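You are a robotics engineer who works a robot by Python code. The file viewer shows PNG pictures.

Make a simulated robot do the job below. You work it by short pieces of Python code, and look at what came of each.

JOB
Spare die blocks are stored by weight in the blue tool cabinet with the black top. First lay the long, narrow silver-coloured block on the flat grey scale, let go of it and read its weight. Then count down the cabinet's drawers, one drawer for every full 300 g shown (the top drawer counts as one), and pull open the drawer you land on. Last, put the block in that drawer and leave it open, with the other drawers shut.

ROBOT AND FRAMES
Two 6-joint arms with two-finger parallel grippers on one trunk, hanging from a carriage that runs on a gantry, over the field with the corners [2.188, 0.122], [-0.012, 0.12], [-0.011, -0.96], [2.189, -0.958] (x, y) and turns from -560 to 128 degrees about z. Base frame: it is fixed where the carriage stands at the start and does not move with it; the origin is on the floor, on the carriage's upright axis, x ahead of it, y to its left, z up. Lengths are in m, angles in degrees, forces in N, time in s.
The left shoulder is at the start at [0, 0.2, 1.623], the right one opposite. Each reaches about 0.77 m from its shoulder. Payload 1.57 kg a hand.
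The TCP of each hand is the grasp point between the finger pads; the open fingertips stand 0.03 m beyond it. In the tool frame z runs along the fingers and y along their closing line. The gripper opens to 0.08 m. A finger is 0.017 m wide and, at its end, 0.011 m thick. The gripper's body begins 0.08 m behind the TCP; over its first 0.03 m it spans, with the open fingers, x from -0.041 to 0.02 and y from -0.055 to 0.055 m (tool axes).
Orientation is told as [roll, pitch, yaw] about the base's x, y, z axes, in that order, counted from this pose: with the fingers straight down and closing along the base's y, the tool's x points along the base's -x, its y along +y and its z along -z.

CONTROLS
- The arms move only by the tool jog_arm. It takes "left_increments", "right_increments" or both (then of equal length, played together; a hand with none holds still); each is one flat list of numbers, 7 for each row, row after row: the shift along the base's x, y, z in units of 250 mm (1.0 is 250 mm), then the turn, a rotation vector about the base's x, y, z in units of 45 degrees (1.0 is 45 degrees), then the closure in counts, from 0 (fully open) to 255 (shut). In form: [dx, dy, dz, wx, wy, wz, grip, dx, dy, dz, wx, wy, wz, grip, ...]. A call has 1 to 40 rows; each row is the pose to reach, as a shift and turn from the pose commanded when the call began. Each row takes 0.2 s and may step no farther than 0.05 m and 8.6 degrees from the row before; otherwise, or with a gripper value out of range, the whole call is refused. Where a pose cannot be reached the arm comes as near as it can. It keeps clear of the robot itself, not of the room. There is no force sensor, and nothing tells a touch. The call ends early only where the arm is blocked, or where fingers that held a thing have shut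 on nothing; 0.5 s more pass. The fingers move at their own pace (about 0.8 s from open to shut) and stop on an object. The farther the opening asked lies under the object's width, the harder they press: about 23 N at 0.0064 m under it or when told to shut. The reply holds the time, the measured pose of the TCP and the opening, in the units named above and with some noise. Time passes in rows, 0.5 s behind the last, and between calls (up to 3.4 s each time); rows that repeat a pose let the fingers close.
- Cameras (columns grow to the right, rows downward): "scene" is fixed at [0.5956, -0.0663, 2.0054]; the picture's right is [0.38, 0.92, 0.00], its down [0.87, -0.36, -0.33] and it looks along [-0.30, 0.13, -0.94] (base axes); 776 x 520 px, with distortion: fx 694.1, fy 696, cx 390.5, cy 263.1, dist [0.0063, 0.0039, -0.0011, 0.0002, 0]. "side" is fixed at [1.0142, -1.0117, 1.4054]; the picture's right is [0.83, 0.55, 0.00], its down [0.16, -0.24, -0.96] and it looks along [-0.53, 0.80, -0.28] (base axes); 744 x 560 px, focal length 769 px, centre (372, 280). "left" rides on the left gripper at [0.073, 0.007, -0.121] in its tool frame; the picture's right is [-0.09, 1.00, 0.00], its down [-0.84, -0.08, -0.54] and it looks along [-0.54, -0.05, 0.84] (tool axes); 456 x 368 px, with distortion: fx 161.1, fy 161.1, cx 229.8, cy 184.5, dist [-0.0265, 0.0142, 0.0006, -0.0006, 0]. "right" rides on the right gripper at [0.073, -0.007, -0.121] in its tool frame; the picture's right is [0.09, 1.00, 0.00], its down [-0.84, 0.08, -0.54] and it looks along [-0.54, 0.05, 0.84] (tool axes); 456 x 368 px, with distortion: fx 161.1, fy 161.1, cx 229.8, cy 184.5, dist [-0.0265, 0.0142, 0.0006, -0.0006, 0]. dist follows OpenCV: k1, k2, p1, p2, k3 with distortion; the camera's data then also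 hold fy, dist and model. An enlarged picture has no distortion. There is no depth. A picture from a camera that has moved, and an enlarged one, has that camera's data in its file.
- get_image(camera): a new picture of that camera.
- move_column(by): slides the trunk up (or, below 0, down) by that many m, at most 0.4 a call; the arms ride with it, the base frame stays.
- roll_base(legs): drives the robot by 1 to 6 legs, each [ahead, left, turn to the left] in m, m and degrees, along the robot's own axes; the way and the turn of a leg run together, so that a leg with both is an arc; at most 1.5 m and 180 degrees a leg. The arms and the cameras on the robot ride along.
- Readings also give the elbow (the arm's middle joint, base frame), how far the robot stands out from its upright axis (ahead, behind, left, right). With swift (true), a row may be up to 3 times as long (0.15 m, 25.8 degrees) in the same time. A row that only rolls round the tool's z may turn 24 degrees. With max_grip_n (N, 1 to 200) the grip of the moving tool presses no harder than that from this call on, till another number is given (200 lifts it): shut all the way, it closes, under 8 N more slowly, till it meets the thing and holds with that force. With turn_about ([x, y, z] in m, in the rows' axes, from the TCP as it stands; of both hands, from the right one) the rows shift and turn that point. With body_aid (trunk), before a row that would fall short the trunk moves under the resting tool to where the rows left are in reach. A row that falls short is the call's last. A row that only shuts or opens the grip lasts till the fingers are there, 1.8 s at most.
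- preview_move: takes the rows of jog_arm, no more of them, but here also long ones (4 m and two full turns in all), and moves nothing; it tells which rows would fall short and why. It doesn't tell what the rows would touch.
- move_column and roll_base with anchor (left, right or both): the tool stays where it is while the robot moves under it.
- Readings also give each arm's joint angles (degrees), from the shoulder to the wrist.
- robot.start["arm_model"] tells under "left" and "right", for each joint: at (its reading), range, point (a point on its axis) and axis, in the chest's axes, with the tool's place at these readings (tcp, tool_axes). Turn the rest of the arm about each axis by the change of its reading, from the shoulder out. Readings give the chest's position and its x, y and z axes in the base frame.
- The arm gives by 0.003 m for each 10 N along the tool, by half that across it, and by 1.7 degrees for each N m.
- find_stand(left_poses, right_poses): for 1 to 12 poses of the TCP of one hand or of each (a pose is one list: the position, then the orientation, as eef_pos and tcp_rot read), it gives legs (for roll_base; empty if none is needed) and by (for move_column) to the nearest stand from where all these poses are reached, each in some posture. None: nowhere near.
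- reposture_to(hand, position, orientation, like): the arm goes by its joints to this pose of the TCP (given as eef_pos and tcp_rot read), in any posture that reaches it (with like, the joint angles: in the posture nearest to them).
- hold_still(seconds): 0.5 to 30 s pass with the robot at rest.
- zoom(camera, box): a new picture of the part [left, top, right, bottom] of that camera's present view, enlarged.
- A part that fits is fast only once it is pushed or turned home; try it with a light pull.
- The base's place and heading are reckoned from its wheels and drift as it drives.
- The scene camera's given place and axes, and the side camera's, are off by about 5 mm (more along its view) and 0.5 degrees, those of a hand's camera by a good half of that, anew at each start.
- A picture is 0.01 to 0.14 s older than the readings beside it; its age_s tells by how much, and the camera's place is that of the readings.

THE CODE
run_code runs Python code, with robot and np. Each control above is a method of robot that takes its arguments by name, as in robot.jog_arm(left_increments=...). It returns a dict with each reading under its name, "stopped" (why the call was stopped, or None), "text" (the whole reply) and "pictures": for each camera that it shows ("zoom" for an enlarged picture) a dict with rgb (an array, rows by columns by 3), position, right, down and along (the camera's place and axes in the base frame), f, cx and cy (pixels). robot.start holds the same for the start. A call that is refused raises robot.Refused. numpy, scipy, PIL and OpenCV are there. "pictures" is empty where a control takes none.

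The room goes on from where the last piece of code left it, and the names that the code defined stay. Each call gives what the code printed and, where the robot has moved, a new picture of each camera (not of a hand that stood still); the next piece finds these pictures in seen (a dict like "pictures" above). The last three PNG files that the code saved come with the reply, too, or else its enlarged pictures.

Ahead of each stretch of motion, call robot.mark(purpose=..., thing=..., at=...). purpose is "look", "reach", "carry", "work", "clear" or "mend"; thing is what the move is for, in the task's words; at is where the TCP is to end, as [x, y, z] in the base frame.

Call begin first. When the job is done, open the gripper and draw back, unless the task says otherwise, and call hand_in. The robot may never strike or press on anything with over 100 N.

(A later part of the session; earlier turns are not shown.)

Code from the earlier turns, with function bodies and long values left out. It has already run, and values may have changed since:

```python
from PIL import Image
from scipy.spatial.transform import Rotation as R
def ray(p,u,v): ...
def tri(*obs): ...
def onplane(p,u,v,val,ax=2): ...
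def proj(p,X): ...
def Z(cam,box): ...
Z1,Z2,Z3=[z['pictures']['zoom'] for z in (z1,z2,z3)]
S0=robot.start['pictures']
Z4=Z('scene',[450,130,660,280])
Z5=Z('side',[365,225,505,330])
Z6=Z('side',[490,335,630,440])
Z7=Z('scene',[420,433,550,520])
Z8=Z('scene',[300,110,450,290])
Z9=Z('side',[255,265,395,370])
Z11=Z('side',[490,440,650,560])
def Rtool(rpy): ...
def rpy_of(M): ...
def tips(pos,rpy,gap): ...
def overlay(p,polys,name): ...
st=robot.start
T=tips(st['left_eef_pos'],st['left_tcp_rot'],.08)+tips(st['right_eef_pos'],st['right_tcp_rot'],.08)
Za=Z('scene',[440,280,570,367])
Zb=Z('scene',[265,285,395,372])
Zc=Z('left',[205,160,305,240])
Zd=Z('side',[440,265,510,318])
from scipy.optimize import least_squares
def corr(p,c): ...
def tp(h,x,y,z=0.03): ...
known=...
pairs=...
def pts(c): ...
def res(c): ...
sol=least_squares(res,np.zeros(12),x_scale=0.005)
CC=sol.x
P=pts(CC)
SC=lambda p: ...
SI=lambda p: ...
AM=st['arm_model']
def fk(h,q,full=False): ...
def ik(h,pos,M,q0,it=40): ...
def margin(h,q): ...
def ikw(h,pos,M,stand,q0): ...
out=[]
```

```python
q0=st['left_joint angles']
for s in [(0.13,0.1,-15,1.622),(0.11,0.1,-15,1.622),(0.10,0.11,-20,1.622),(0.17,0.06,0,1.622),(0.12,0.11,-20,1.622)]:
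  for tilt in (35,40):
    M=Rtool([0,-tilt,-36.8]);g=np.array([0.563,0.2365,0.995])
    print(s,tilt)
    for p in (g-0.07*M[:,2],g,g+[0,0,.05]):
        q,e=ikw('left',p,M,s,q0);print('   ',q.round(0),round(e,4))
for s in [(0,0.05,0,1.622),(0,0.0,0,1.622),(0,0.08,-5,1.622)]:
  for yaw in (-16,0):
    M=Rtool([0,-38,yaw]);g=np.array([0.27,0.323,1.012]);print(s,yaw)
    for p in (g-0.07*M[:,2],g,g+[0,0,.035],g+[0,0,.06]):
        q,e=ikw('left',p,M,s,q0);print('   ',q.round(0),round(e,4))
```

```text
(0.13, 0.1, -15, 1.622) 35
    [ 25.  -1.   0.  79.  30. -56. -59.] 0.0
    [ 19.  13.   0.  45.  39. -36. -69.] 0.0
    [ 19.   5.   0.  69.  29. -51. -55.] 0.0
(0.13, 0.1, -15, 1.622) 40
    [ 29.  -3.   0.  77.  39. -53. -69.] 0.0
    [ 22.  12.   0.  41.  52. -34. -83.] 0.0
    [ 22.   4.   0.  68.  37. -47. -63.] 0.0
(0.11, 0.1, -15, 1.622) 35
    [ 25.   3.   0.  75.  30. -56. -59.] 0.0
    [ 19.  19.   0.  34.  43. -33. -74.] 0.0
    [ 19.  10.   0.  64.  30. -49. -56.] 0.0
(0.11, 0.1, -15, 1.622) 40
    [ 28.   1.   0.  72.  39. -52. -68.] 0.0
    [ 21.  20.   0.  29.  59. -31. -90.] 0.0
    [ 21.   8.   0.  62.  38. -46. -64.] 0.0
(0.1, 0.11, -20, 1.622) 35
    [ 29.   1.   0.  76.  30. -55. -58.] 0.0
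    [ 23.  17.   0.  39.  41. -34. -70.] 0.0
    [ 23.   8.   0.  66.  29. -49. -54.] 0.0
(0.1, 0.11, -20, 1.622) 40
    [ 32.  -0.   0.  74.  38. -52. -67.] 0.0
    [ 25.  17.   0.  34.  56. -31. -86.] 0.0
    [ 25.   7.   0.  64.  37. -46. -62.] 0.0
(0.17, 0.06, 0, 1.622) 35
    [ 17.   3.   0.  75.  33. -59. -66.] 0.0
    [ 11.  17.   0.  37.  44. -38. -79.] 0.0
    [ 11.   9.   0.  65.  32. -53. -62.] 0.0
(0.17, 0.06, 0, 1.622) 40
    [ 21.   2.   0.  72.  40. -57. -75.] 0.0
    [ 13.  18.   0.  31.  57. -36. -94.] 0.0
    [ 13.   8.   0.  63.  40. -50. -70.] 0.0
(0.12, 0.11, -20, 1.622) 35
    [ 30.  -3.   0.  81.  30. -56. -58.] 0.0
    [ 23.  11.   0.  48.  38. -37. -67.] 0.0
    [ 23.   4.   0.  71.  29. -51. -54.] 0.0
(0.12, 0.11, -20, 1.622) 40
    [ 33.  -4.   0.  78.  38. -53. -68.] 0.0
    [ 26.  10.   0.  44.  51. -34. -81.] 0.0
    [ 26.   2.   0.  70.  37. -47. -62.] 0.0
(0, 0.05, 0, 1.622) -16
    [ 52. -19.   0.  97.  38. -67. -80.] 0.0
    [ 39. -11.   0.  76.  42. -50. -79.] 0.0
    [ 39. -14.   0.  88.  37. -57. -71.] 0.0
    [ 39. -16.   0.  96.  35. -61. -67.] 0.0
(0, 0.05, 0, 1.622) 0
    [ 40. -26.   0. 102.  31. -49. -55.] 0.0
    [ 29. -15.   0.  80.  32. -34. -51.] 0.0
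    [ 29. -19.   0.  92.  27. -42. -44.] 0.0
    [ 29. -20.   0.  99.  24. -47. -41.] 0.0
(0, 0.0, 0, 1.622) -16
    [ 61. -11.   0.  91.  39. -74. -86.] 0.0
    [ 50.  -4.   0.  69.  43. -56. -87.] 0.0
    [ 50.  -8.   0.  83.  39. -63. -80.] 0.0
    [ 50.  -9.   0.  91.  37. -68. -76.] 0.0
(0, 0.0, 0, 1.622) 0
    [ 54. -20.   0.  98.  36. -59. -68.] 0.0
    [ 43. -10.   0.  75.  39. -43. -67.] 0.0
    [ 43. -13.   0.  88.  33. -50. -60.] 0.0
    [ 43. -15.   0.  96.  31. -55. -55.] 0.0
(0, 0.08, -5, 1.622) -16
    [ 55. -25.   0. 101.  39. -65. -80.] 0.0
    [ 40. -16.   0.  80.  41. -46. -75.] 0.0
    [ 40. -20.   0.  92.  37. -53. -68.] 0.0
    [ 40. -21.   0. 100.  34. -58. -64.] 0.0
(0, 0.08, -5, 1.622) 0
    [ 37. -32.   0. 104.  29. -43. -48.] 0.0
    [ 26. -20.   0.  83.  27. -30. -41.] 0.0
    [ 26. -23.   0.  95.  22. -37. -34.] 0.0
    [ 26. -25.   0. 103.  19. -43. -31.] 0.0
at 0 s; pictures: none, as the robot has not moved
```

```python
from scipy.spatial.transform import Slerp
cur=robot.start
def upd(r,show=True):
    global cur;cur=r
    if show: print(r['text'])
    return r
def pose(h): return np.array(cur[h+'_eef_pos']),Rtool(cur[h+'_tcp_rot'])
def stand(): 
    a=np.array(cur['chest axes'])[0];c=cur['chest position']
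    return (c[0],c[1],cur['robot x, y, heading'][2],c[2])
def path(h,wps,step=0.03,astep=6.5,smooth=0.0,nmin=2,start=None):
    p0,M0=start or pose(h);Ps=[p0]+[np.array(w[0],float) for w in wps];Ms=[M0]+[w[1] for w in wps]
    d=[max(np.linalg.norm(Ps[i+1]-Ps[i])/step,np.degrees(R.from_matrix(Ms[i+1]@Ms[i].T).magnitude())/astep,1e-3) for i in range(len(wps))]
    s=np.r_[0,np.cumsum(d)];n=max(nmin,int(np.ceil(s[-1]+1.2)))
    w=np.ones(n)
    if n>=3:w[0]=.55;w[-1]=.4
    if n>=5:w[-2]=.85
    u=np.clip(np.cumsum(w)/w.sum()*s[-1],0,s[-1]);sl=Slerp(s,R.from_matrix(np.array(Ms)))
    f=lambda t:np.array([np.interp(t,s,np.array(Ps)[:,k]) for k in range(3)])
    out=[]
    for t in u:
        e=min(smooth,t,s[-1]-t);out.append((np.mean([f(t+k) for k in np.linspace(-e,e,7)],0),sl(t).as_matrix()))
    return out
def rows(h,pl,g):
    p0,M0=pose(h);g=np.broadcast_to(g,len(pl)) if np.ndim(g)==0 else np.interp(np.linspace(0,1,len(pl)),np.linspace(0,1,len(g)),g)
    o=[]
    for (p,M),gg in zip(pl,g): o+=list((p-p0)/.25)+list(R.from_matrix(M@M0.T).as_rotvec(degrees=True)/45)+[float(round(gg))]
    return [float(x) for x in o]
def go(h,wps,g,pre=False,kw={},**k):
    rw=rows(h,path(h,wps,**k),g)
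    if pre: print(len(rw)//7,robot.preview_move(**{h+'_increments':rw})['text']);return
    return upd(robot.jog_arm(**{h+'_increments':rw},**kw))
def leg_to(x,y,hd,frm=None):
    x0,y0,h0,_=frm or stand();th=np.radians(hd-h0)
    d=R.from_euler('z',-h0,degrees=True).apply([x-x0,y-y0,0])[:2]
    if abs(th)>1e-4: d=np.linalg.solve(np.array([[np.sin(th),-(1-np.cos(th))],[1-np.cos(th),np.sin(th)]])/th,d)
    return [float(d[0]),float(d[1]),float(hd-h0)]
def carryover(p,M,sa,sb):
    Q=R.from_euler('z',sb[2]-sa[2],degrees=True).as_matrix()
    return Q@(np.array(p)-[sa[0],sa[1],sa[3]])+[sb[0],sb[1],sb[3]],Q@M
MG=Rtool([0,-40,-36.8]);BC=(P['A']+P['B']+P['C']+P['D'])/4;ub=np.array([np.cos(np.radians(-36.8)),np.sin(np.radians(-36.8)),0])
G=BC-0.009*ub;G[2]=0.994
s1=(0.12,0.105,-20,1.622)
pre=G-0.075*MG[:,2]
w=carryover(pre,MG,s1,stand());print(G,pre,w[0],rpy_of(w[1]))
go('left',[w],0,pre=True)
robot.mark(purpose='reach',thing='silver block',at=[float(x) for x in G])
go('left',[w],0)
upd(robot.roll_base(legs=[leg_to(*s1[:3])]));
```

```text
[0.5609 0.2381 0.994 ] [0.5222 0.2669 1.0515] [0.3232 0.289  1.0519] [  0. -40. -17.]
6 every row is in reach
time: 1.8
left_eef_pos: [0.3225, 0.2897, 1.0531]
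left_tcp_rot: [-0.2, -39.8, -16.6]
left_finger_gap: 0.0801
left_joint angles: [35.3, -4.7, 0.0, 79.5, 38.5, -54.6, -69.3]
left_elbow: [0.0083, 0.2059, 1.3206]
right_eef_pos: [0.3328, -0.0464, 1.0001]
right_tcp_rot: [0.0, 0.0, 0.0]
right_finger_gap: 0.0801
right_joint angles: [-24.6, 33.0, 0.0, 22.0, 0.0, -55.0, 24.6]
right_elbow: [0.1732, -0.121, 1.3881]
left joints allow a turn about the tool's z of: [100.0, -240.0]
trunk travel left (down, up): [-0.623, 0.013]
robot x, y, heading: [-0.0027, 0.0013, -0.2]
stands out: [0.382, 0.094, 0.384, 0.283]
chest position: [-0.0004, 0.0004, 1.6224]
chest axes: [[1.0, 0.0, 0.0], [0.0, 1.0, 0.0], [0.0, 0.0, 1.0]]
time: 3.4
left_eef_pos: [0.5208, 0.2663, 1.0515]
left_tcp_rot: [-0.1, -39.9, -36.9]
left_finger_gap: 0.0801
left_joint angles: [35.4, -4.5, 0.0, 79.4, 38.4, -54.9, -69.6]
left_elbow: [0.1985, 0.2943, 1.3174]
right_eef_pos: [0.4153, -0.0521, 0.9997]
right_tcp_rot: [0.0, 0.0, -19.8]
right_finger_gap: 0.0801
right_joint angles: [-24.6, 33.0, 0.0, 22.0, 0.0, -55.0, 24.6]
right_elbow: [0.2415, -0.0664, 1.3874]
trunk travel left (down, up): [-0.623, 0.013]
robot x, y, heading: [0.1162, 0.1034, -20.0]
stands out: [0.382, 0.094, 0.385, 0.283]
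chest position: [0.1194, 0.1056, 1.623]
chest axes: [[0.9407, -0.3391, 0.0], [0.3391, 0.9407, 0.0], [0.0, 0.0, 1.0]]
at 3 s; pictures: scene, right, left, side
```

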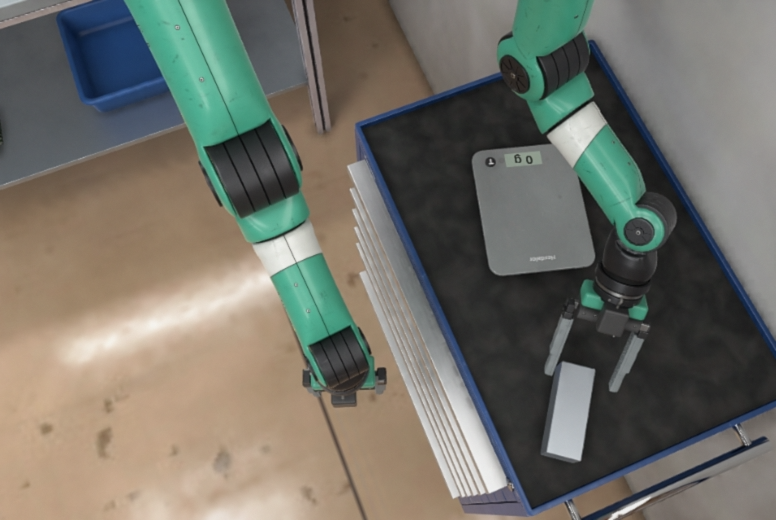

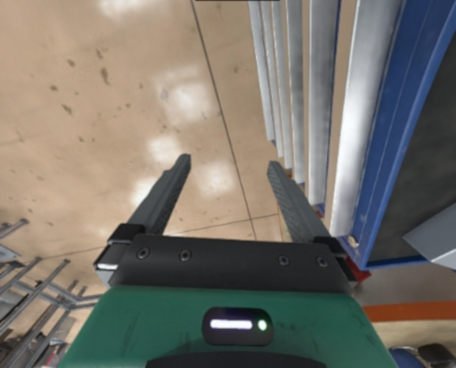

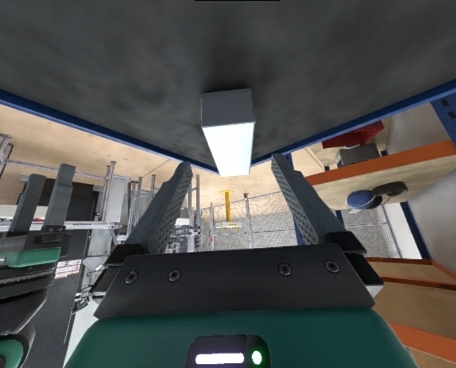

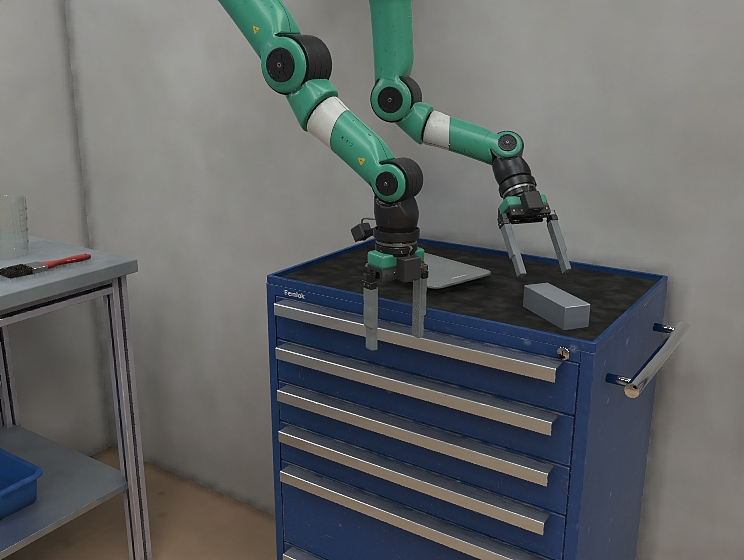

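```python
def curtips(): return tips(cur['left_eef_pos'],cur['left_tcp_rot'],cur['left_finger_gap'])+tips(cur['right_eef_pos'],cur['right_tcp_rot'],cur['right_finger_gap'])
blk=[[P['A'],P['B'],P['C'],P['D']],[P['A'],P['Ab']]]
Ze=Z('scene',[440,135,700,405]);overlay(SC(Ze),curtips()+blk,'a.png')
Zf=Z('side',[490,240,610,330]);overlay(SI(Zf),curtips()+blk,'b.png')
Zg=Z('left',[160,80,300,193]);overlay(Zg,curtips()+blk,'c.png')
go('left',[(G,MG)],0,pre=True)
```

```text
4 every row is in reach
at 3 s; pictures: scene, side, a.png, b.png, c.png
```

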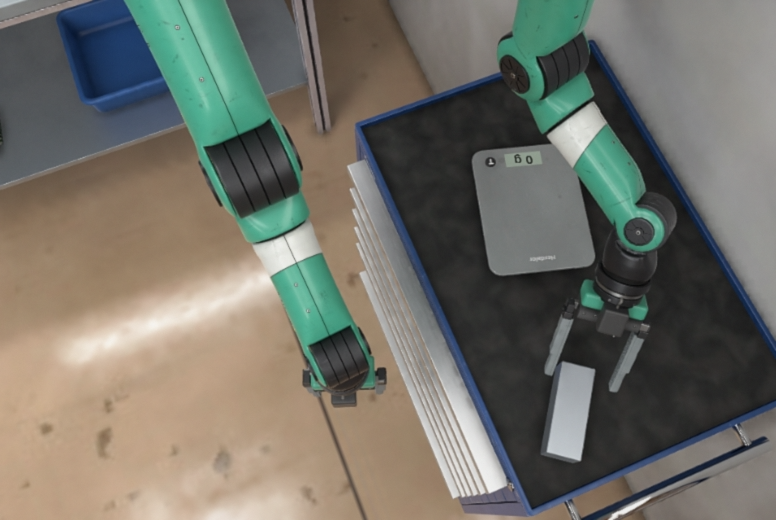

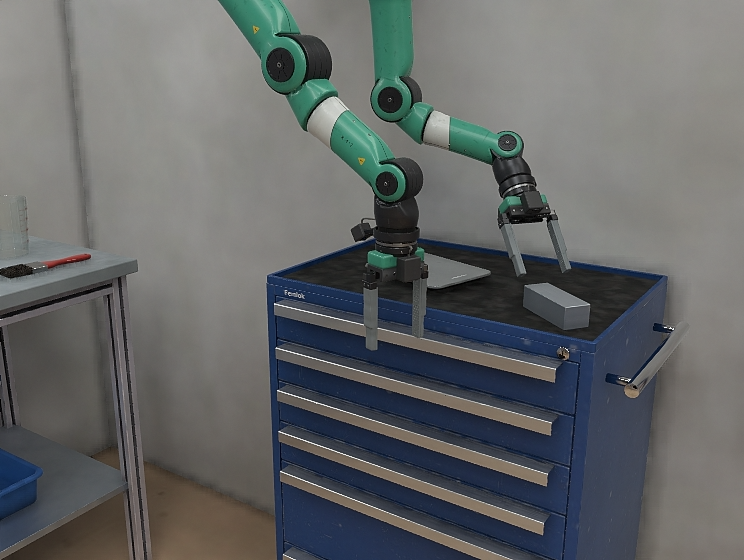

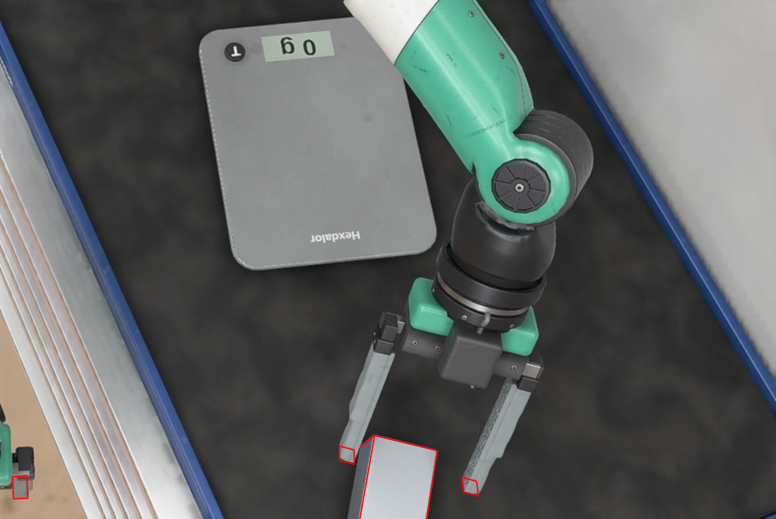

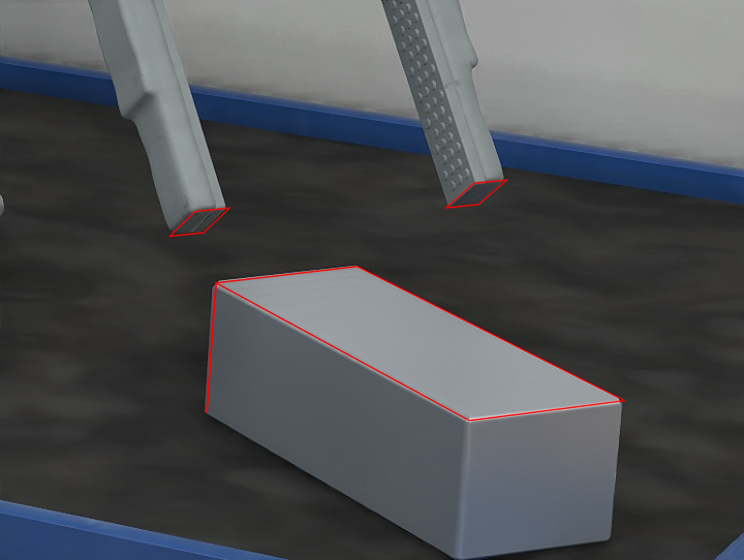

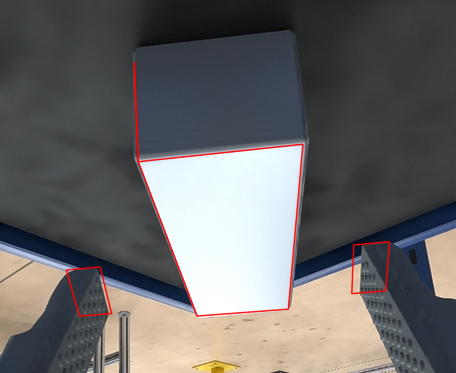

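```python
G=BC-0.007*ub;G[2]=0.9935
go('left',[(G,MG)],0,step=0.025)
go('left',[pose('left')],255,nmin=1) if False else upd(robot.jog_arm(left_increments=[0,0,0,0,0,0,255]))
gp,gM=pose('left')
if 0.04<cur['left_finger_gap']<0.056:
    robot.mark(purpose='carry',thing='silver block to the scale',at=[0.272,0.321,1.012])
    go('left',[(gp+[-0.012,0.004,0.052],gM)],255,step=0.02)
```

```text
time: 5.0
left_eef_pos: [0.5648, 0.2374, 0.9941]
left_tcp_rot: [-0.1, -39.8, -37.0]
left_finger_gap: 0.0801
left_joint angles: [26.9, 11.9, 0.0, 41.5, 52.5, -34.2, -83.7]
left_elbow: [0.2823, 0.3042, 1.3333]
right_eef_pos: [0.4157, -0.052, 0.9997]
right_tcp_rot: [0.0, 0.0, -19.8]
right_finger_gap: 0.0801
right_joint angles: [-24.7, 33.0, 0.0, 22.0, 0.0, -55.0, 24.7]
right_elbow: [0.2415, -0.0664, 1.3874]
left joints allow a turn about the tool's z of: [90.0, -250.0]
trunk travel left (down, up): [-0.623, 0.013]
robot x, y, heading: [0.1166, 0.1037, -20.0]
stands out: [0.412, 0.094, 0.368, 0.283]
chest position: [0.1198, 0.1058, 1.623]
chest axes: [[0.9406, -0.3395, 0.0], [0.3395, 0.9406, 0.0], [0.0, 0.0, 1.0]]
time: 6.9
left_eef_pos: [0.5647, 0.2372, 0.9939]
left_tcp_rot: [-0.1, -39.8, -37.0]
left_finger_gap: 0.05
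left_joint angles: [26.8, 12.0, 0.0, 41.3, 52.4, -34.2, -83.7]
left_elbow: [0.2826, 0.3047, 1.3338]
right_eef_pos: [0.4154, -0.052, 0.9997]
right_tcp_rot: [0.0, 0.0, -19.8]
right_finger_gap: 0.0801
right_joint angles: [-24.7, 33.0, 0.0, 22.0, 0.0, -55.0, 24.7]
right_elbow: [0.2415, -0.0664, 1.3874]
left joints allow a turn about the tool's z of: [90.0, -250.0]
trunk travel left (down, up): [-0.623, 0.013]
robot x, y, heading: [0.1166, 0.1037, -20.0]
stands out: [0.408, 0.094, 0.368, 0.283]
chest position: [0.1196, 0.1058, 1.623]
chest axes: [[0.9406, -0.3395, -0.0003], [0.3395, 0.9406, -0.0002], [0.0003, 0.0001, 1.0]]
time: 9.1
left_eef_pos: [0.5508, 0.2415, 1.0462]
left_tcp_rot: [-0.1, -39.7, -37.0]
left_finger_gap: 0.05
left_joint angles: [28.1, 1.0, 0.0, 71.9, 37.0, -49.1, -64.1]
left_elbow: [0.2227, 0.298, 1.3198]
right_eef_pos: [0.4153, -0.0521, 0.9996]
right_tcp_rot: [0.0, 0.0, -19.8]
right_finger_gap: 0.0801
right_joint angles: [-24.7, 33.0, 0.0, 22.0, 0.0, -55.0, 24.6]
right_elbow: [0.2415, -0.0664, 1.3874]
left joints allow a turn about the tool's z of: [100.0, -230.0]
trunk travel left (down, up): [-0.623, 0.013]
robot x, y, heading: [0.1166, 0.1037, -20.0]
stands out: [0.395, 0.094, 0.373, 0.283]
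chest position: [0.1196, 0.1057, 1.623]
chest axes: [[0.9406, -0.3395, -0.0003], [0.3395, 0.9406, -0.0002], [0.0003, 0.0001, 1.0]]
at 9 s; pictures: scene, left, side
```

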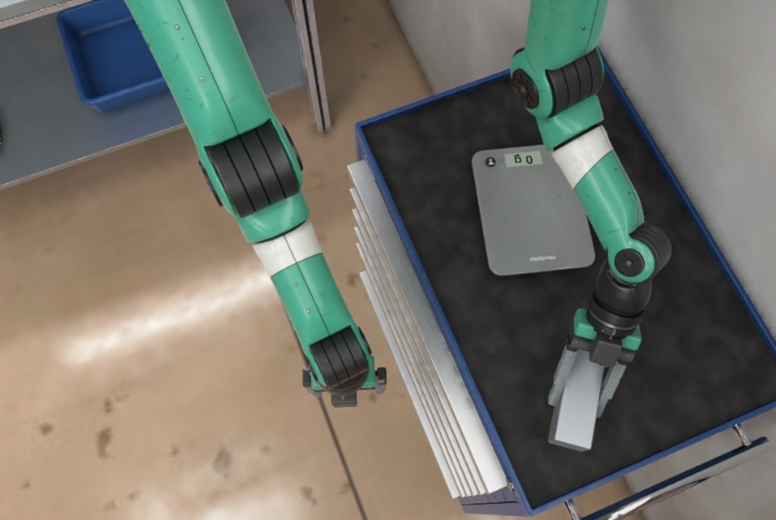

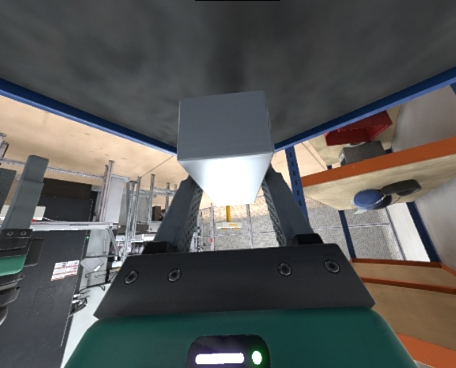

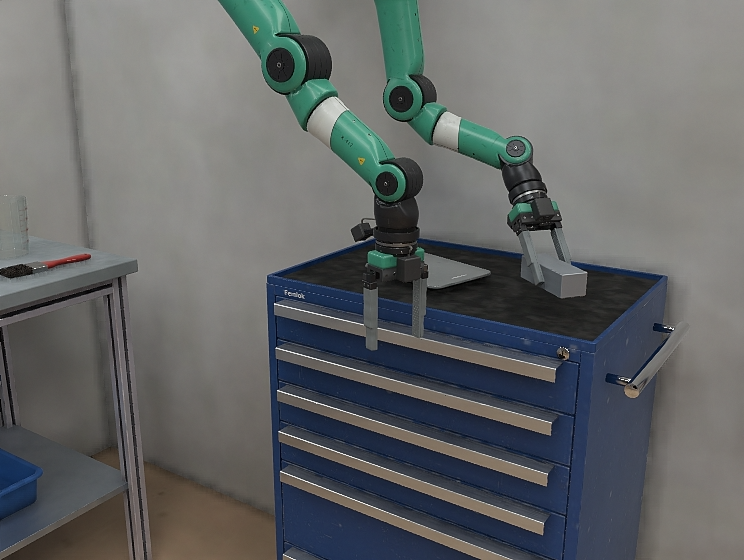

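```python
def boxpolys(c,B,d=(0.134,0.05,0.04)):
    k=lambda a,b,e:c+B@(np.array([a,b,e])*d/2)
    top=[k(-1,-1,1),k(-1,1,1),k(1,1,1),k(1,-1,1)];bot=[k(-1,-1,-1),k(-1,1,-1),k(1,1,-1),k(1,-1,-1)]
    return [top,bot]+[[a,b] for a,b in zip(top,bot)]
Rz=lambda a:R.from_euler('z',a,degrees=True).as_matrix()
rel=(gM.T@(np.r_[BC[:2],0.9805]-gp),gM.T@Rz(-36.8))
def held():
    p,M=pose('left');return boxpolys(p+M@rel[0],M@rel[1])
Zf=Z('side',[490,220,610,310]);overlay(SI(Zf),curtips()+held(),'b.png')
sc=[onplane(SC(Ze),*uv,0.978) for uv in [(197,31),(234,271),(440,251),(263,37),(334,56),(234,52)]]
print(np.array(sc),(sc[0]+sc[2])/2)
s2=(0.005,0.05,0,1.623)
w=carryover(*pose('left'),stand(),s2);print(w[0],rpy_of(w[1]),carryover(*pose('right'),stand(),s2)[0])
for yaw in (-5,0,5):
  q=cur['left_joint angles']
  for p in ([0.33,0.31,1.045],[0.268,0.323,1.04],[0.268,0.323,1.011],[0.268,0.323,1.07],[0.268,0.323,1.09]):
    q,e=ikw('left',p,Rtool([0,-40,yaw]),s2,q);print(yaw,p,q.round(0),round(e,4))
```

```text
[[0.1264 0.2789 0.978 ]
 [0.3363 0.2159 0.978 ]
 [0.3842 0.3785 0.978 ]
 [0.1532 0.3292 0.978 ]
 [0.1927 0.3777 0.978 ]
 [0.1568 0.2999 0.978 ]] [0.2553 0.3287 0.978 ]
[0.3637 0.3251 1.0462] [ -0.1 -39.7 -17. ] [0.3368 0.0029 0.9996]
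-5 [0.33, 0.31, 1.045] [ 22. -10.   0.  83.  27. -39. -43.] 0.0
-5 [0.268, 0.323, 1.04] [ 36. -18.   0.  88.  37. -44. -62.] 0.0
-5 [0.268, 0.323, 1.011] [ 36. -15.   0.  77.  43. -38. -70.] 0.0
-5 [0.268, 0.323, 1.07] [ 36. -20.   0.  98.  33. -50. -57.] 0.0
-5 [0.268, 0.323, 1.09] [ 36. -22.   0. 103.  31. -54. -53.] 0.0
0 [0.33, 0.31, 1.045] [ 19. -11.   0.  84.  20. -36. -31.] 0.0
0 [0.268, 0.323, 1.04] [ 32. -19.   0.  89.  33. -39. -52.] 0.0
0 [0.268, 0.323, 1.011] [ 32. -16.   0.  78.  39. -33. -59.] 0.0
0 [0.268, 0.323, 1.07] [ 32. -22.   0.  98.  29. -45. -47.] 0.0
0 [0.268, 0.323, 1.09] [ 32. -23.   0. 104.  27. -49. -44.] 0.0
5 [0.33, 0.31, 1.045] [ 15. -11.   0.  84.  11. -34. -17.] 0.0
5 [0.268, 0.323, 1.04] [ 27. -20.   0.  89.  26. -34. -39.] 0.0
5 [0.268, 0.323, 1.011] [ 27. -17.   0.  79.  32. -28. -46.] 0.0
5 [0.268, 0.323, 1.07] [ 27. -23.   0.  99.  22. -40. -34.] 0.0
5 [0.268, 0.323, 1.09] [ 27. -24.   0. 105.  20. -45. -32.] 0.0
at 9 s; pictures: b.png
```

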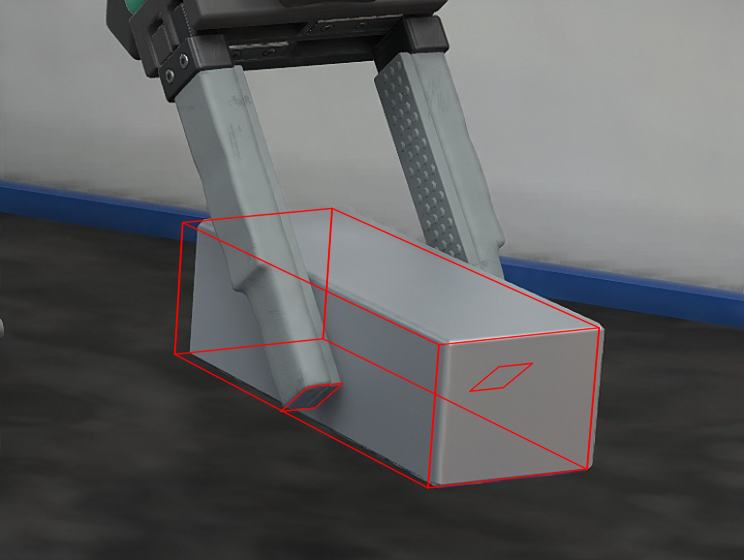

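```python
PS=np.array([0.267,0.324,1.0112]);MS=Rz(32)@gM
robot.mark(purpose='carry',thing='silver block to the scale',at=[float(x) for x in PS])
upd(robot.roll_base(legs=[leg_to(*s2[:3])]))
if not cur['stopped']:
    go('left',[(PS+[0.004,0,0.03],MS),(PS+[0,0,0.0005],MS)],255,step=0.018,smooth=0.8)
Zf=Z('side',[360,205,500,310]);overlay(SI(Zf),curtips()+held(),'b.png')
Ze=Z('scene',[450,130,660,280]);overlay(SC(Ze),curtips()+held(),'a.png')
```

```text
time: 10.7
left_eef_pos: [0.3655, 0.3239, 1.0455]
left_tcp_rot: [-0.1, -39.7, -17.2]
left_finger_gap: 0.05
left_joint angles: [28.0, 1.0, 0.0, 71.7, 37.0, -48.9, -64.1]
left_elbow: [0.0404, 0.2685, 1.3198]
right_eef_pos: [0.3377, 0.0026, 1.0]
right_tcp_rot: [0.0, 0.0, 0.1]
right_finger_gap: 0.0801
right_joint angles: [-24.7, 33.0, 0.0, 22.0, 0.0, -55.0, 24.7]
right_elbow: [0.1811, -0.0696, 1.3882]
trunk travel left (down, up): [-0.623, 0.013]
robot x, y, heading: [0.0089, 0.0463, 0.2]
stands out: [0.395, 0.094, 0.372, 0.283]
chest position: [0.0049, 0.0493, 1.6236]
chest axes: [[1.0, 0.0007, -0.0003], [-0.0007, 1.0, -0.0002], [0.0003, 0.0002, 1.0]]
time: 13.1
left_eef_pos: [0.2664, 0.3257, 1.0129]
left_tcp_rot: [-0.2, -39.6, -4.7]
left_finger_gap: 0.05
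left_joint angles: [36.8, -15.0, 0.0, 78.0, 42.1, -39.4, -69.3]
left_elbow: [-0.0339, 0.2221, 1.3217]
right_eef_pos: [0.3372, 0.0026, 0.9999]
right_tcp_rot: [0.0, 0.0, 0.1]
right_finger_gap: 0.0801
right_joint angles: [-24.7, 33.0, 0.0, 22.0, 0.0, -55.0, 24.7]
right_elbow: [0.1811, -0.0696, 1.3882]
left joints allow a turn about the tool's z of: [100.0, -240.0]
trunk travel left (down, up): [-0.623, 0.013]
robot x, y, heading: [0.0085, 0.0462, 0.3]
stands out: [0.381, 0.11, 0.339, 0.283]
chest position: [0.0045, 0.0491, 1.6236]
chest axes: [[1.0, 0.0012, -0.0002], [-0.0012, 1.0, -0.0002], [0.0002, 0.0002, 1.0]]
at 13 s; pictures: scene, right, left, side, b.png, a.png
```

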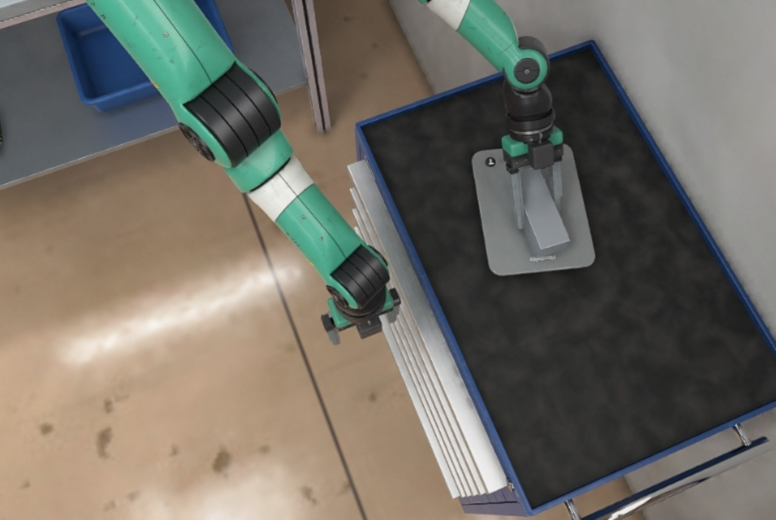

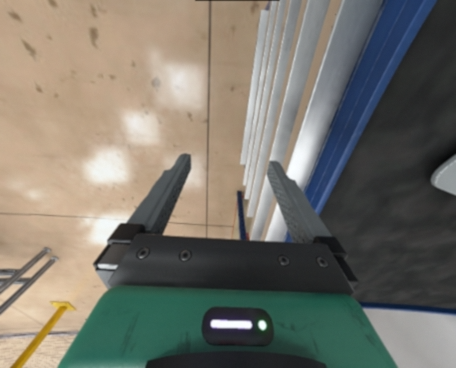

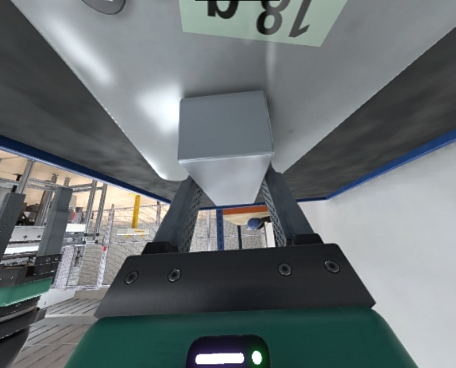

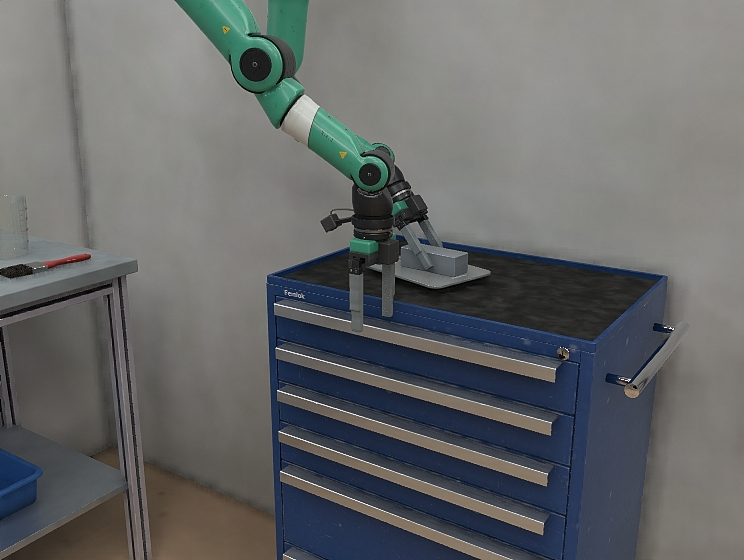

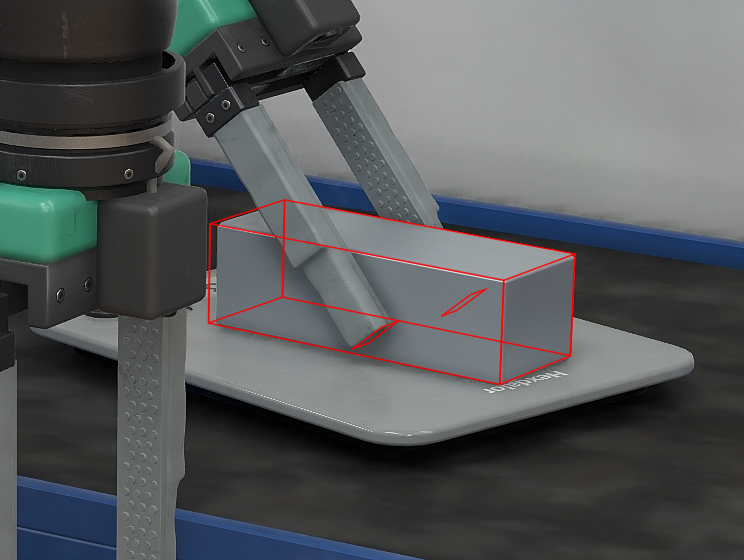

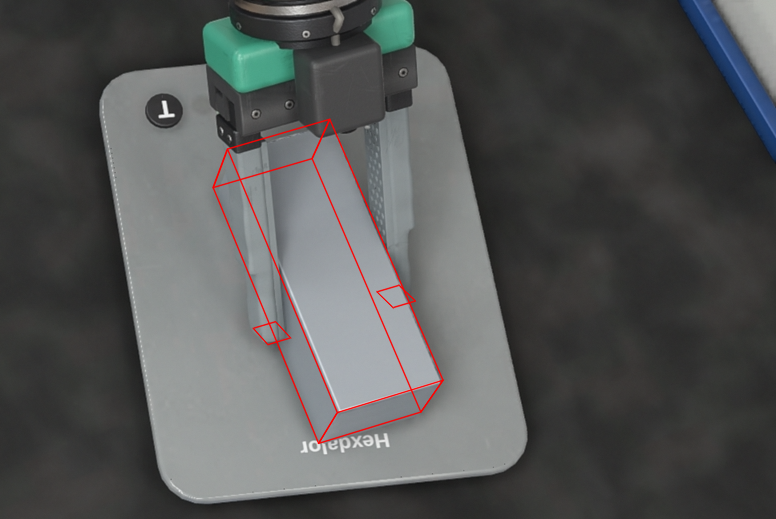

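```python
p,M=pose('left');up=p+[-0.025,0.002,0.065]
robot.mark(purpose='clear',thing='silver block on the scale',at=[float(x) for x in up])
upd(robot.jog_arm(left_increments=[0,0,-0.001/.25,0,0,0,255, 0,0,-0.001/.25,0,0,0,0]),False)
print(cur['left_finger_gap'],cur['left_eef_pos'])
go('left',[(up,M)],0,step=0.025)
Zg=Z('left',[170,0,310,113])
Ze=Z('scene',[450,130,660,280])
```

```text
0.0804 [0.2662, 0.3249, 1.0106]
time: 16.3
left_eef_pos: [0.2418, 0.3279, 1.0786]
left_tcp_rot: [0.4, -39.8, -5.1]
left_finger_gap: 0.0804
left_joint angles: [43.7, -24.0, 0.0, 102.0, 35.6, -54.8, -63.7]
left_elbow: [-0.0652, 0.1838, 1.3334]
right_eef_pos: [0.3375, 0.0028, 1.0]
right_tcp_rot: [0.0, 0.0, 0.1]
right_finger_gap: 0.0801
right_joint angles: [-24.7, 33.0, 0.0, 22.0, 0.0, -55.0, 24.7]
right_elbow: [0.1811, -0.0696, 1.3882]
left joints allow a turn about the tool's z of: [100.0, -230.0]
trunk travel left (down, up): [-0.623, 0.013]
robot x, y, heading: [0.0085, 0.0462, 0.3]
stands out: [0.382, 0.134, 0.34, 0.283]
chest position: [0.0047, 0.0493, 1.6236]
chest axes: [[1.0, 0.0012, 0.0], [-0.0012, 1.0, 0.0], [0.0, 0.0, 1.0]]
at 16 s; pictures: scene, left, side, 041_zoom.png, 042_zoom.png
```

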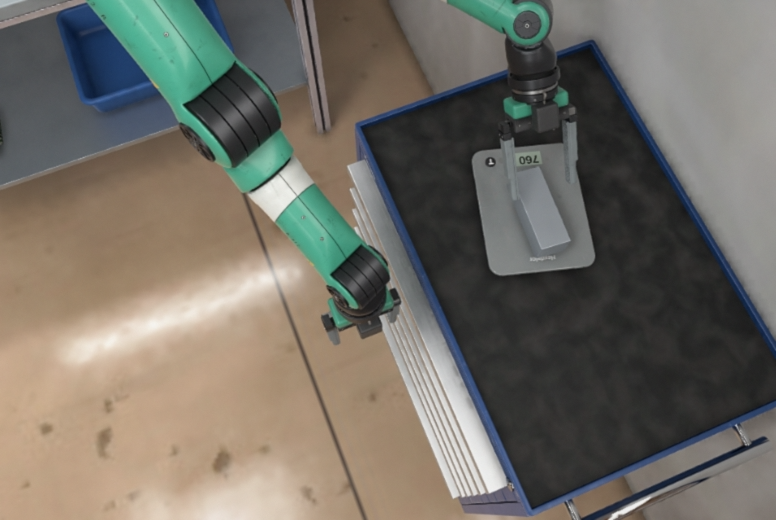

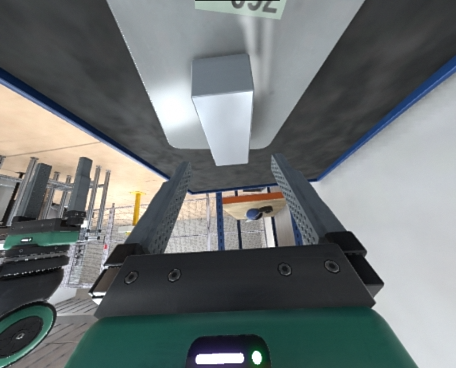

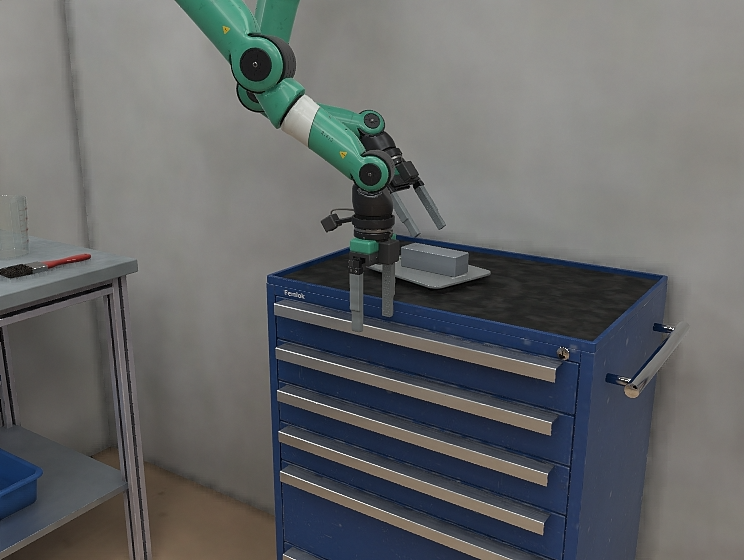

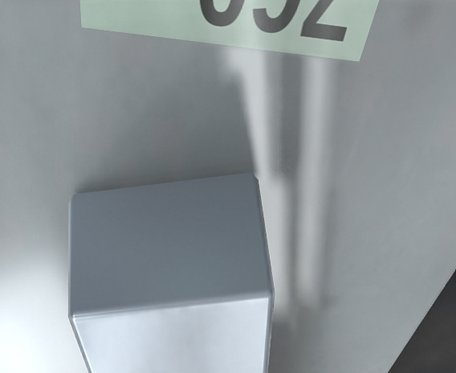

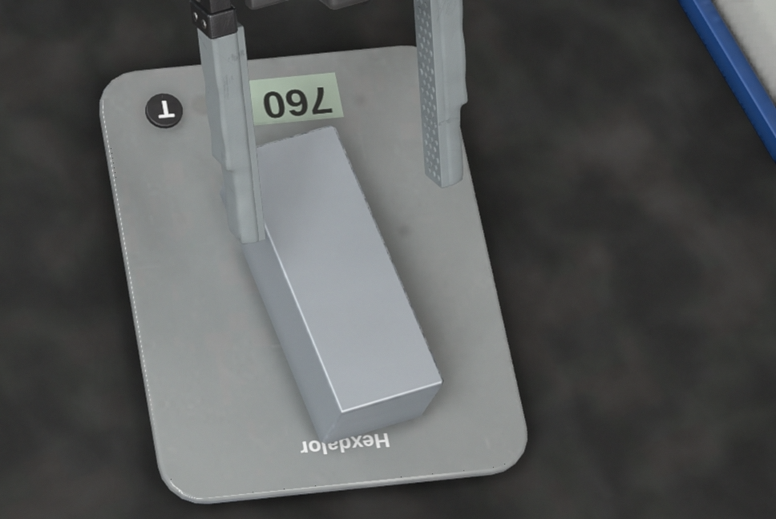

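```python
Zh=Z('scene',[470,125,600,212]);Image.fromarray(Zh['rgb'][::-1,::-1]).save('a.png')
sc0,si0=SC(S0['scene']),SI(S0['side'])
print('leg foot',onplane(sc0,322,131,0.0))
print('shelf corner',tri((sc0,306,82),(si0,127,483)))
for x in (-0.35,-0.45,-0.5): print('table corner',onplane(si0,137,261,x,0),onplane(si0,0,298,x,0))
def Mh(sgn): # fingers along +y, closing vertically; tool x (camera side) along sgn*x
    z=np.array([0,1.,0]);x=np.array([sgn,0,0.]);return np.c_[x,np.cross(z,x),z]
for s in [(0.03,-0.32,65,1.245),(0.05,-0.35,70,1.235),(0.08,-0.36,75,1.235)]:
    print(s,'left hand',carryover(*pose('left'),stand(),s)[0])
    for sgn in (1,-1):
        q=[10,10,0,50,0,40,90*sgn]
        for y in (0.02,0.082,0,-0.08,-0.16,-0.22):
            q,e=ikw('right',[0.33,y,0.823],Mh(sgn),s,q);print('  ',sgn,y,q.round(0),round(e,4))
```

```text
leg foot [-0.568   0.1826  0.    ]
shelf corner (array([-0.5733,  0.1632,  0.2777]), [0.0024, 0.0024])
table corner [-0.35    0.0843  0.9549] [-0.35   -0.242   0.9553]
table corner [-0.45    0.1649  0.9216] [-0.45   -0.1854  0.9221]
table corner [-0.5     0.2052  0.905 ] [-0.5    -0.1571  0.9055]
(0.03, -0.32, 65, 1.245) left hand [-0.1206  0.0134  0.7   ]
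   1 0.02 [  6.  -1.   0.  70. -58.  37. -38.] 0.0
   1 0.082 [ -0.  11.   0.  54. -47.  35. -49.] 0.0
   1 0 [  9.  -5.   0.  73. -61.  39. -35.] 0.0
   1 -0.08 [ 25. -16.   0.  83. -72.  54. -28.] 0.0
   1 -0.16 [ 56. -21.   0.  87. -86.  82. -25.] 0.0
   1 -0.22 [ 84. -21.   0.  86. -98. 107. -25.] 0.0
   -1 0.02 [   6.   -1.    0.   70.  -58.   37. -218.] 0.0
   -1 0.082 [  -0.   11.    0.   54.  -47.   35. -229.] 0.0
   -1 0 [   9.   -5.    0.   73.  -61.   39. -215.] 0.0
   -1 -0.08 [  25.  -16.    0.   83.  -72.   54. -208.] 0.0
   -1 -0.16 [  56.  -21.    0.   87.  -86.   82. -205.] 0.0
   -1 -0.22 [  84.  -21.    0.   86.  -98.  107. -205.] 0.0
(0.05, -0.35, 70, 1.235) left hand [-0.129 -0.031  0.69 ]
   1 0.02 [  3.  -2.   0.  73. -53.  30. -41.] 0.0
   1 0.082 [ -1.  10.   0.  58. -42.  29. -52.] 0.0
   1 0 [  6.  -6.   0.  77. -56.  31. -38.] 0.0
   1 -0.08 [ 19. -18.   0.  88. -67.  43. -31.] 0.0
   1 -0.16 [ 50. -26.   0.  92. -82.  72. -25.] 0.0
   1 -0.22 [ 86. -26.   0.  93. -97. 105. -25.] 0.0
   -1 0.02 [   3.   -2.    0.   73.  -53.   30. -221.] 0.0
   -1 0.082 [  -1.   10.    0.   58.  -42.   29. -232.] 0.0
   -1 0 [   6.   -6.    0.   77.  -56.   31. -218.] 0.0
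   -1 -0.08 [  19.  -18.    0.   88.  -67.   43. -211.] 0.0
   -1 -0.16 [  50.  -26.    0.   92.  -82.   72. -205.] 0.0
   -1 -0.22 [  86.  -26.    0.   93.  -97.  105. -205.] 0.0
(0.08, -0.36, 75, 1.235) left hand [-0.1262 -0.0578  0.69  ]
   1 0.02 [  0.  -6.   0.  77. -41.  24. -52.] 0.0
   1 0.082 [ -3.   6.   0.  63. -31.  24. -61.] 0.0
   1 0 [  2.  -9.   0.  81. -43.  25. -49.] 0.0
   1 -0.08 [ 13. -22.   0.  90. -55.  35. -41.] 0.0
   1 -0.16 [ 50. -32.   0.  95. -78.  68. -29.] 0.0
   1 -0.22 [ 105.  -31.    0.   95. -105.  117.  -30.] 0.0
   -1 0.02 [   0.   -6.    0.   77.  -41.   24. -232.] 0.0
   -1 0.082 [  -3.    6.    0.   63.  -31.   24. -241.] 0.0
   -1 0 [   2.   -9.    0.   81.  -43.   25. -229.] 0.0
   -1 -0.08 [  13.  -22.    0.   90.  -55.   35. -221.] 0.0
   -1 -0.16 [  50.  -32.    0.   95.  -78.   68. -209.] 0.0
   -1 -0.22 [ 105.  -31.    0.   95. -105.  117. -210.] 0.0
at 16 s; pictures: a.png
```

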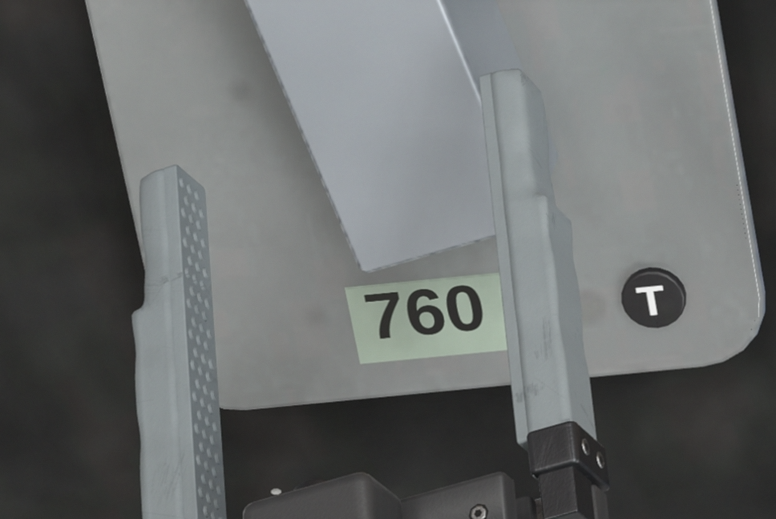

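```python
s3=(0.05,-0.36,68,1.24);MH=Mh(1);HP=np.array([0.335,0.012,0.823])
q1,e=ikw('right',HP,MH,s3,[3,-2,0,73,-53,30,-41]);print(q1,e)
qa=np.array(cur['right_joint angles']);s=stand();print(s)
for t in np.linspace(0,1,11):
    p,M=fk('right',qa+(q1-qa)*t);print(round(t,1),p+[s[0],s[1],s[3]],M[:,2])
wr=carryover(HP,MH,s3,s);print(wr[0],rpy_of(wr[1]))
for n in (1,2):
    prev=s
    for i in range(1,n+1):
        nx=tuple(np.array(s)+(np.array(s3)-s)*i/n);L=leg_to(*nx[:3],frm=prev);xy=np.array(prev[:2]);xs=[]
        for k in range(20):
            xy=xy+Rz(prev[2]+L[2]*(k+.5)/20)[:2,:2]@np.array(L[:2])/20;xs.append(xy[0])
        print(n,L,min(xs));prev=nx
pl=[(fk('right',qa+(q1-qa)*t)[0]+[s[0],s[1],s[3]],fk('right',qa+(q1-qa)*t)[1]) for t in np.linspace(0,1,11)[1:]]
go('right',pl,0,pre=True,astep=8,step=0.04)
```

```text
[  2.2588   0.2915   0.      69.0442 -51.9289  31.4563 -42.5596] 1.2571878617417278e-06
(0.0047, 0.0493, 0.3, 1.6236)
0.0 [0.3376 0.0029 1.0005] [-0.  0. -1.]
0.1 [ 0.3778 -0.0154  0.9983] [ 0.1883  0.0055 -0.9821]
0.2 [ 0.414  -0.0332  1.0046] [ 0.3667  0.0117 -0.9303]
0.3 [ 0.4448 -0.0496  1.0186] [ 0.5286  0.0216 -0.8486]
0.4 [ 0.469  -0.0639  1.039 ] [ 0.6685  0.0382 -0.7427]
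0.5 [ 0.486  -0.0753  1.0643] [ 0.7825  0.0642 -0.6193]
0.6 [ 0.4951 -0.0832  1.0929] [ 0.8681  0.1017 -0.4858]
0.7 [ 0.4964 -0.0872  1.123 ] [ 0.9244  0.1517 -0.3499]
0.8 [ 0.49   -0.0871  1.153 ] [ 0.9518  0.2147 -0.2192]
0.9 [ 0.4764 -0.0832  1.1813] [ 0.9518  0.2896 -0.1006]
1.0 [ 0.4564 -0.0756  1.2066] [ 0.9272  0.3746 -0.    ]
[ 0.457  -0.0732  1.2066] [-90.    0.  112.3]
1 [-0.20393439623925283, -0.3862338655149276, 67.7] -0.03716280164055984
2 [-0.03954035906514862, -0.20514906017455287, 33.85] -0.0013344069270245372
2 [-0.14711046386404547, -0.14835123291435287, 33.85] 0.021315593072975456
19 every row is in reach
at 16 s; pictures: scene, side
```

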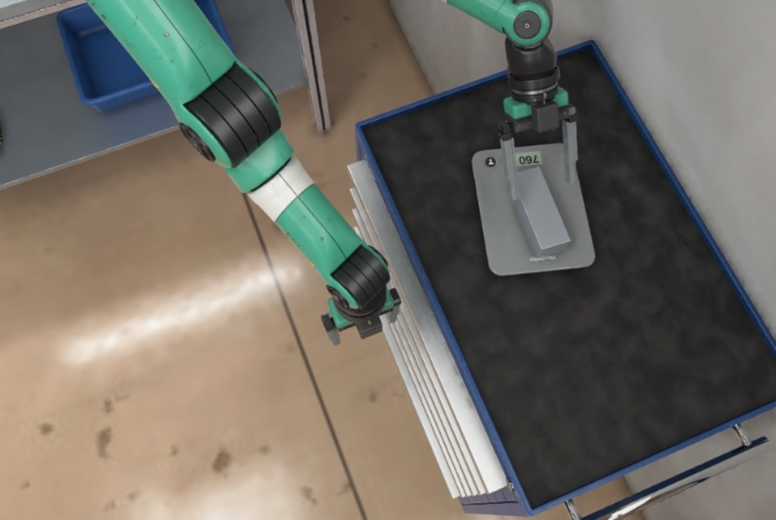

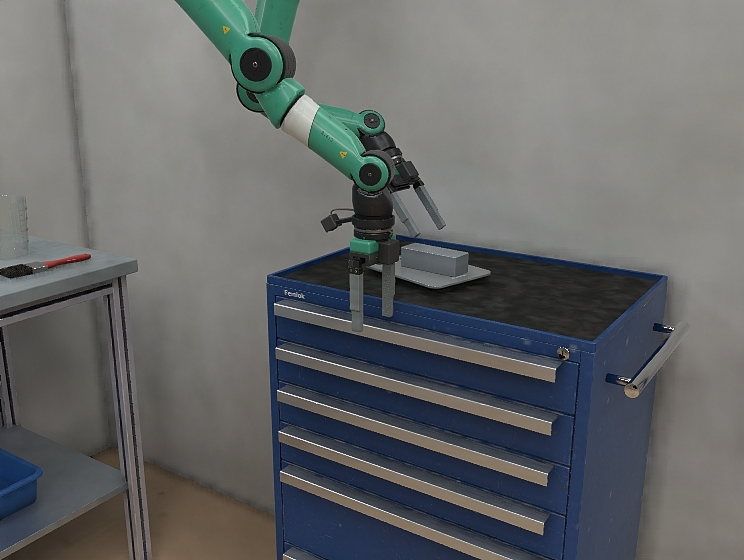

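```python
robot.mark(purpose='reach',thing='handle of the second drawer',at=[0.335,0.082,0.823])
upd(robot.reposture_to(hand='right',position=[float(x) for x in wr[0]],orientation=[float(x) for x in rpy_of(wr[1])],like=[float(x) for x in q1]))
if not cur['stopped']:
    s=stand();mid=tuple((np.array(s)+s3)/2)
    upd(robot.roll_base(legs=[leg_to(*mid[:3]),leg_to(*s3[:3],frm=mid)]))
```

```text
time: 18.6
left_eef_pos: [0.2418, 0.3278, 1.0785]
left_tcp_rot: [0.4, -39.8, -5.1]
left_finger_gap: 0.0804
left_joint angles: [43.7, -24.0, 0.0, 101.9, 35.6, -54.8, -63.7]
left_elbow: [-0.0613, 0.1841, 1.3338]
right_eef_pos: [0.4574, -0.0715, 1.2057]
right_tcp_rot: [-89.9, -0.2, 112.0]
right_finger_gap: 0.0801
right_joint angles: [1.7, 0.3, 0.0, 69.2, -51.7, 30.9, -42.5]
right_elbow: [0.0381, -0.1543, 1.3219]
trunk travel left (down, up): [-0.623, 0.013]
robot x, y, heading: [0.0085, 0.0462, 0.3]
stands out: [0.483, 0.134, 0.34, 0.265]
chest position: [0.0047, 0.0493, 1.6236]
chest axes: [[1.0, 0.0012, 0.0], [-0.0012, 1.0, 0.0], [0.0, 0.0, 1.0]]
time: 22.4
left_eef_pos: [-0.1183, -0.039, 1.0783]
left_tcp_rot: [0.2, -39.8, 62.2]
left_finger_gap: 0.0804
left_joint angles: [43.9, -23.9, 0.0, 101.9, 35.9, -54.9, -64.0]
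left_elbow: [-0.1051, -0.3747, 1.3337]
right_eef_pos: [0.335, 0.0031, 1.2064]
right_tcp_rot: [-90.0, -0.3, 179.3]
right_finger_gap: 0.0801
right_joint angles: [1.7, 0.4, 0.0, 69.0, -51.5, 31.1, -42.7]
right_elbow: [0.2424, -0.4092, 1.3205]
trunk travel left (down, up): [-0.623, 0.013]
robot x, y, heading: [0.0451, -0.3646, 67.3]
stands out: [0.483, 0.134, 0.341, 0.265]
chest position: [0.0458, -0.3665, 1.623]
chest axes: [[0.3872, 0.922, 0.0], [-0.922, 0.3872, 0.0], [0.0, 0.0, 1.0]]
at 22 s; pictures: scene, right, left, side
```

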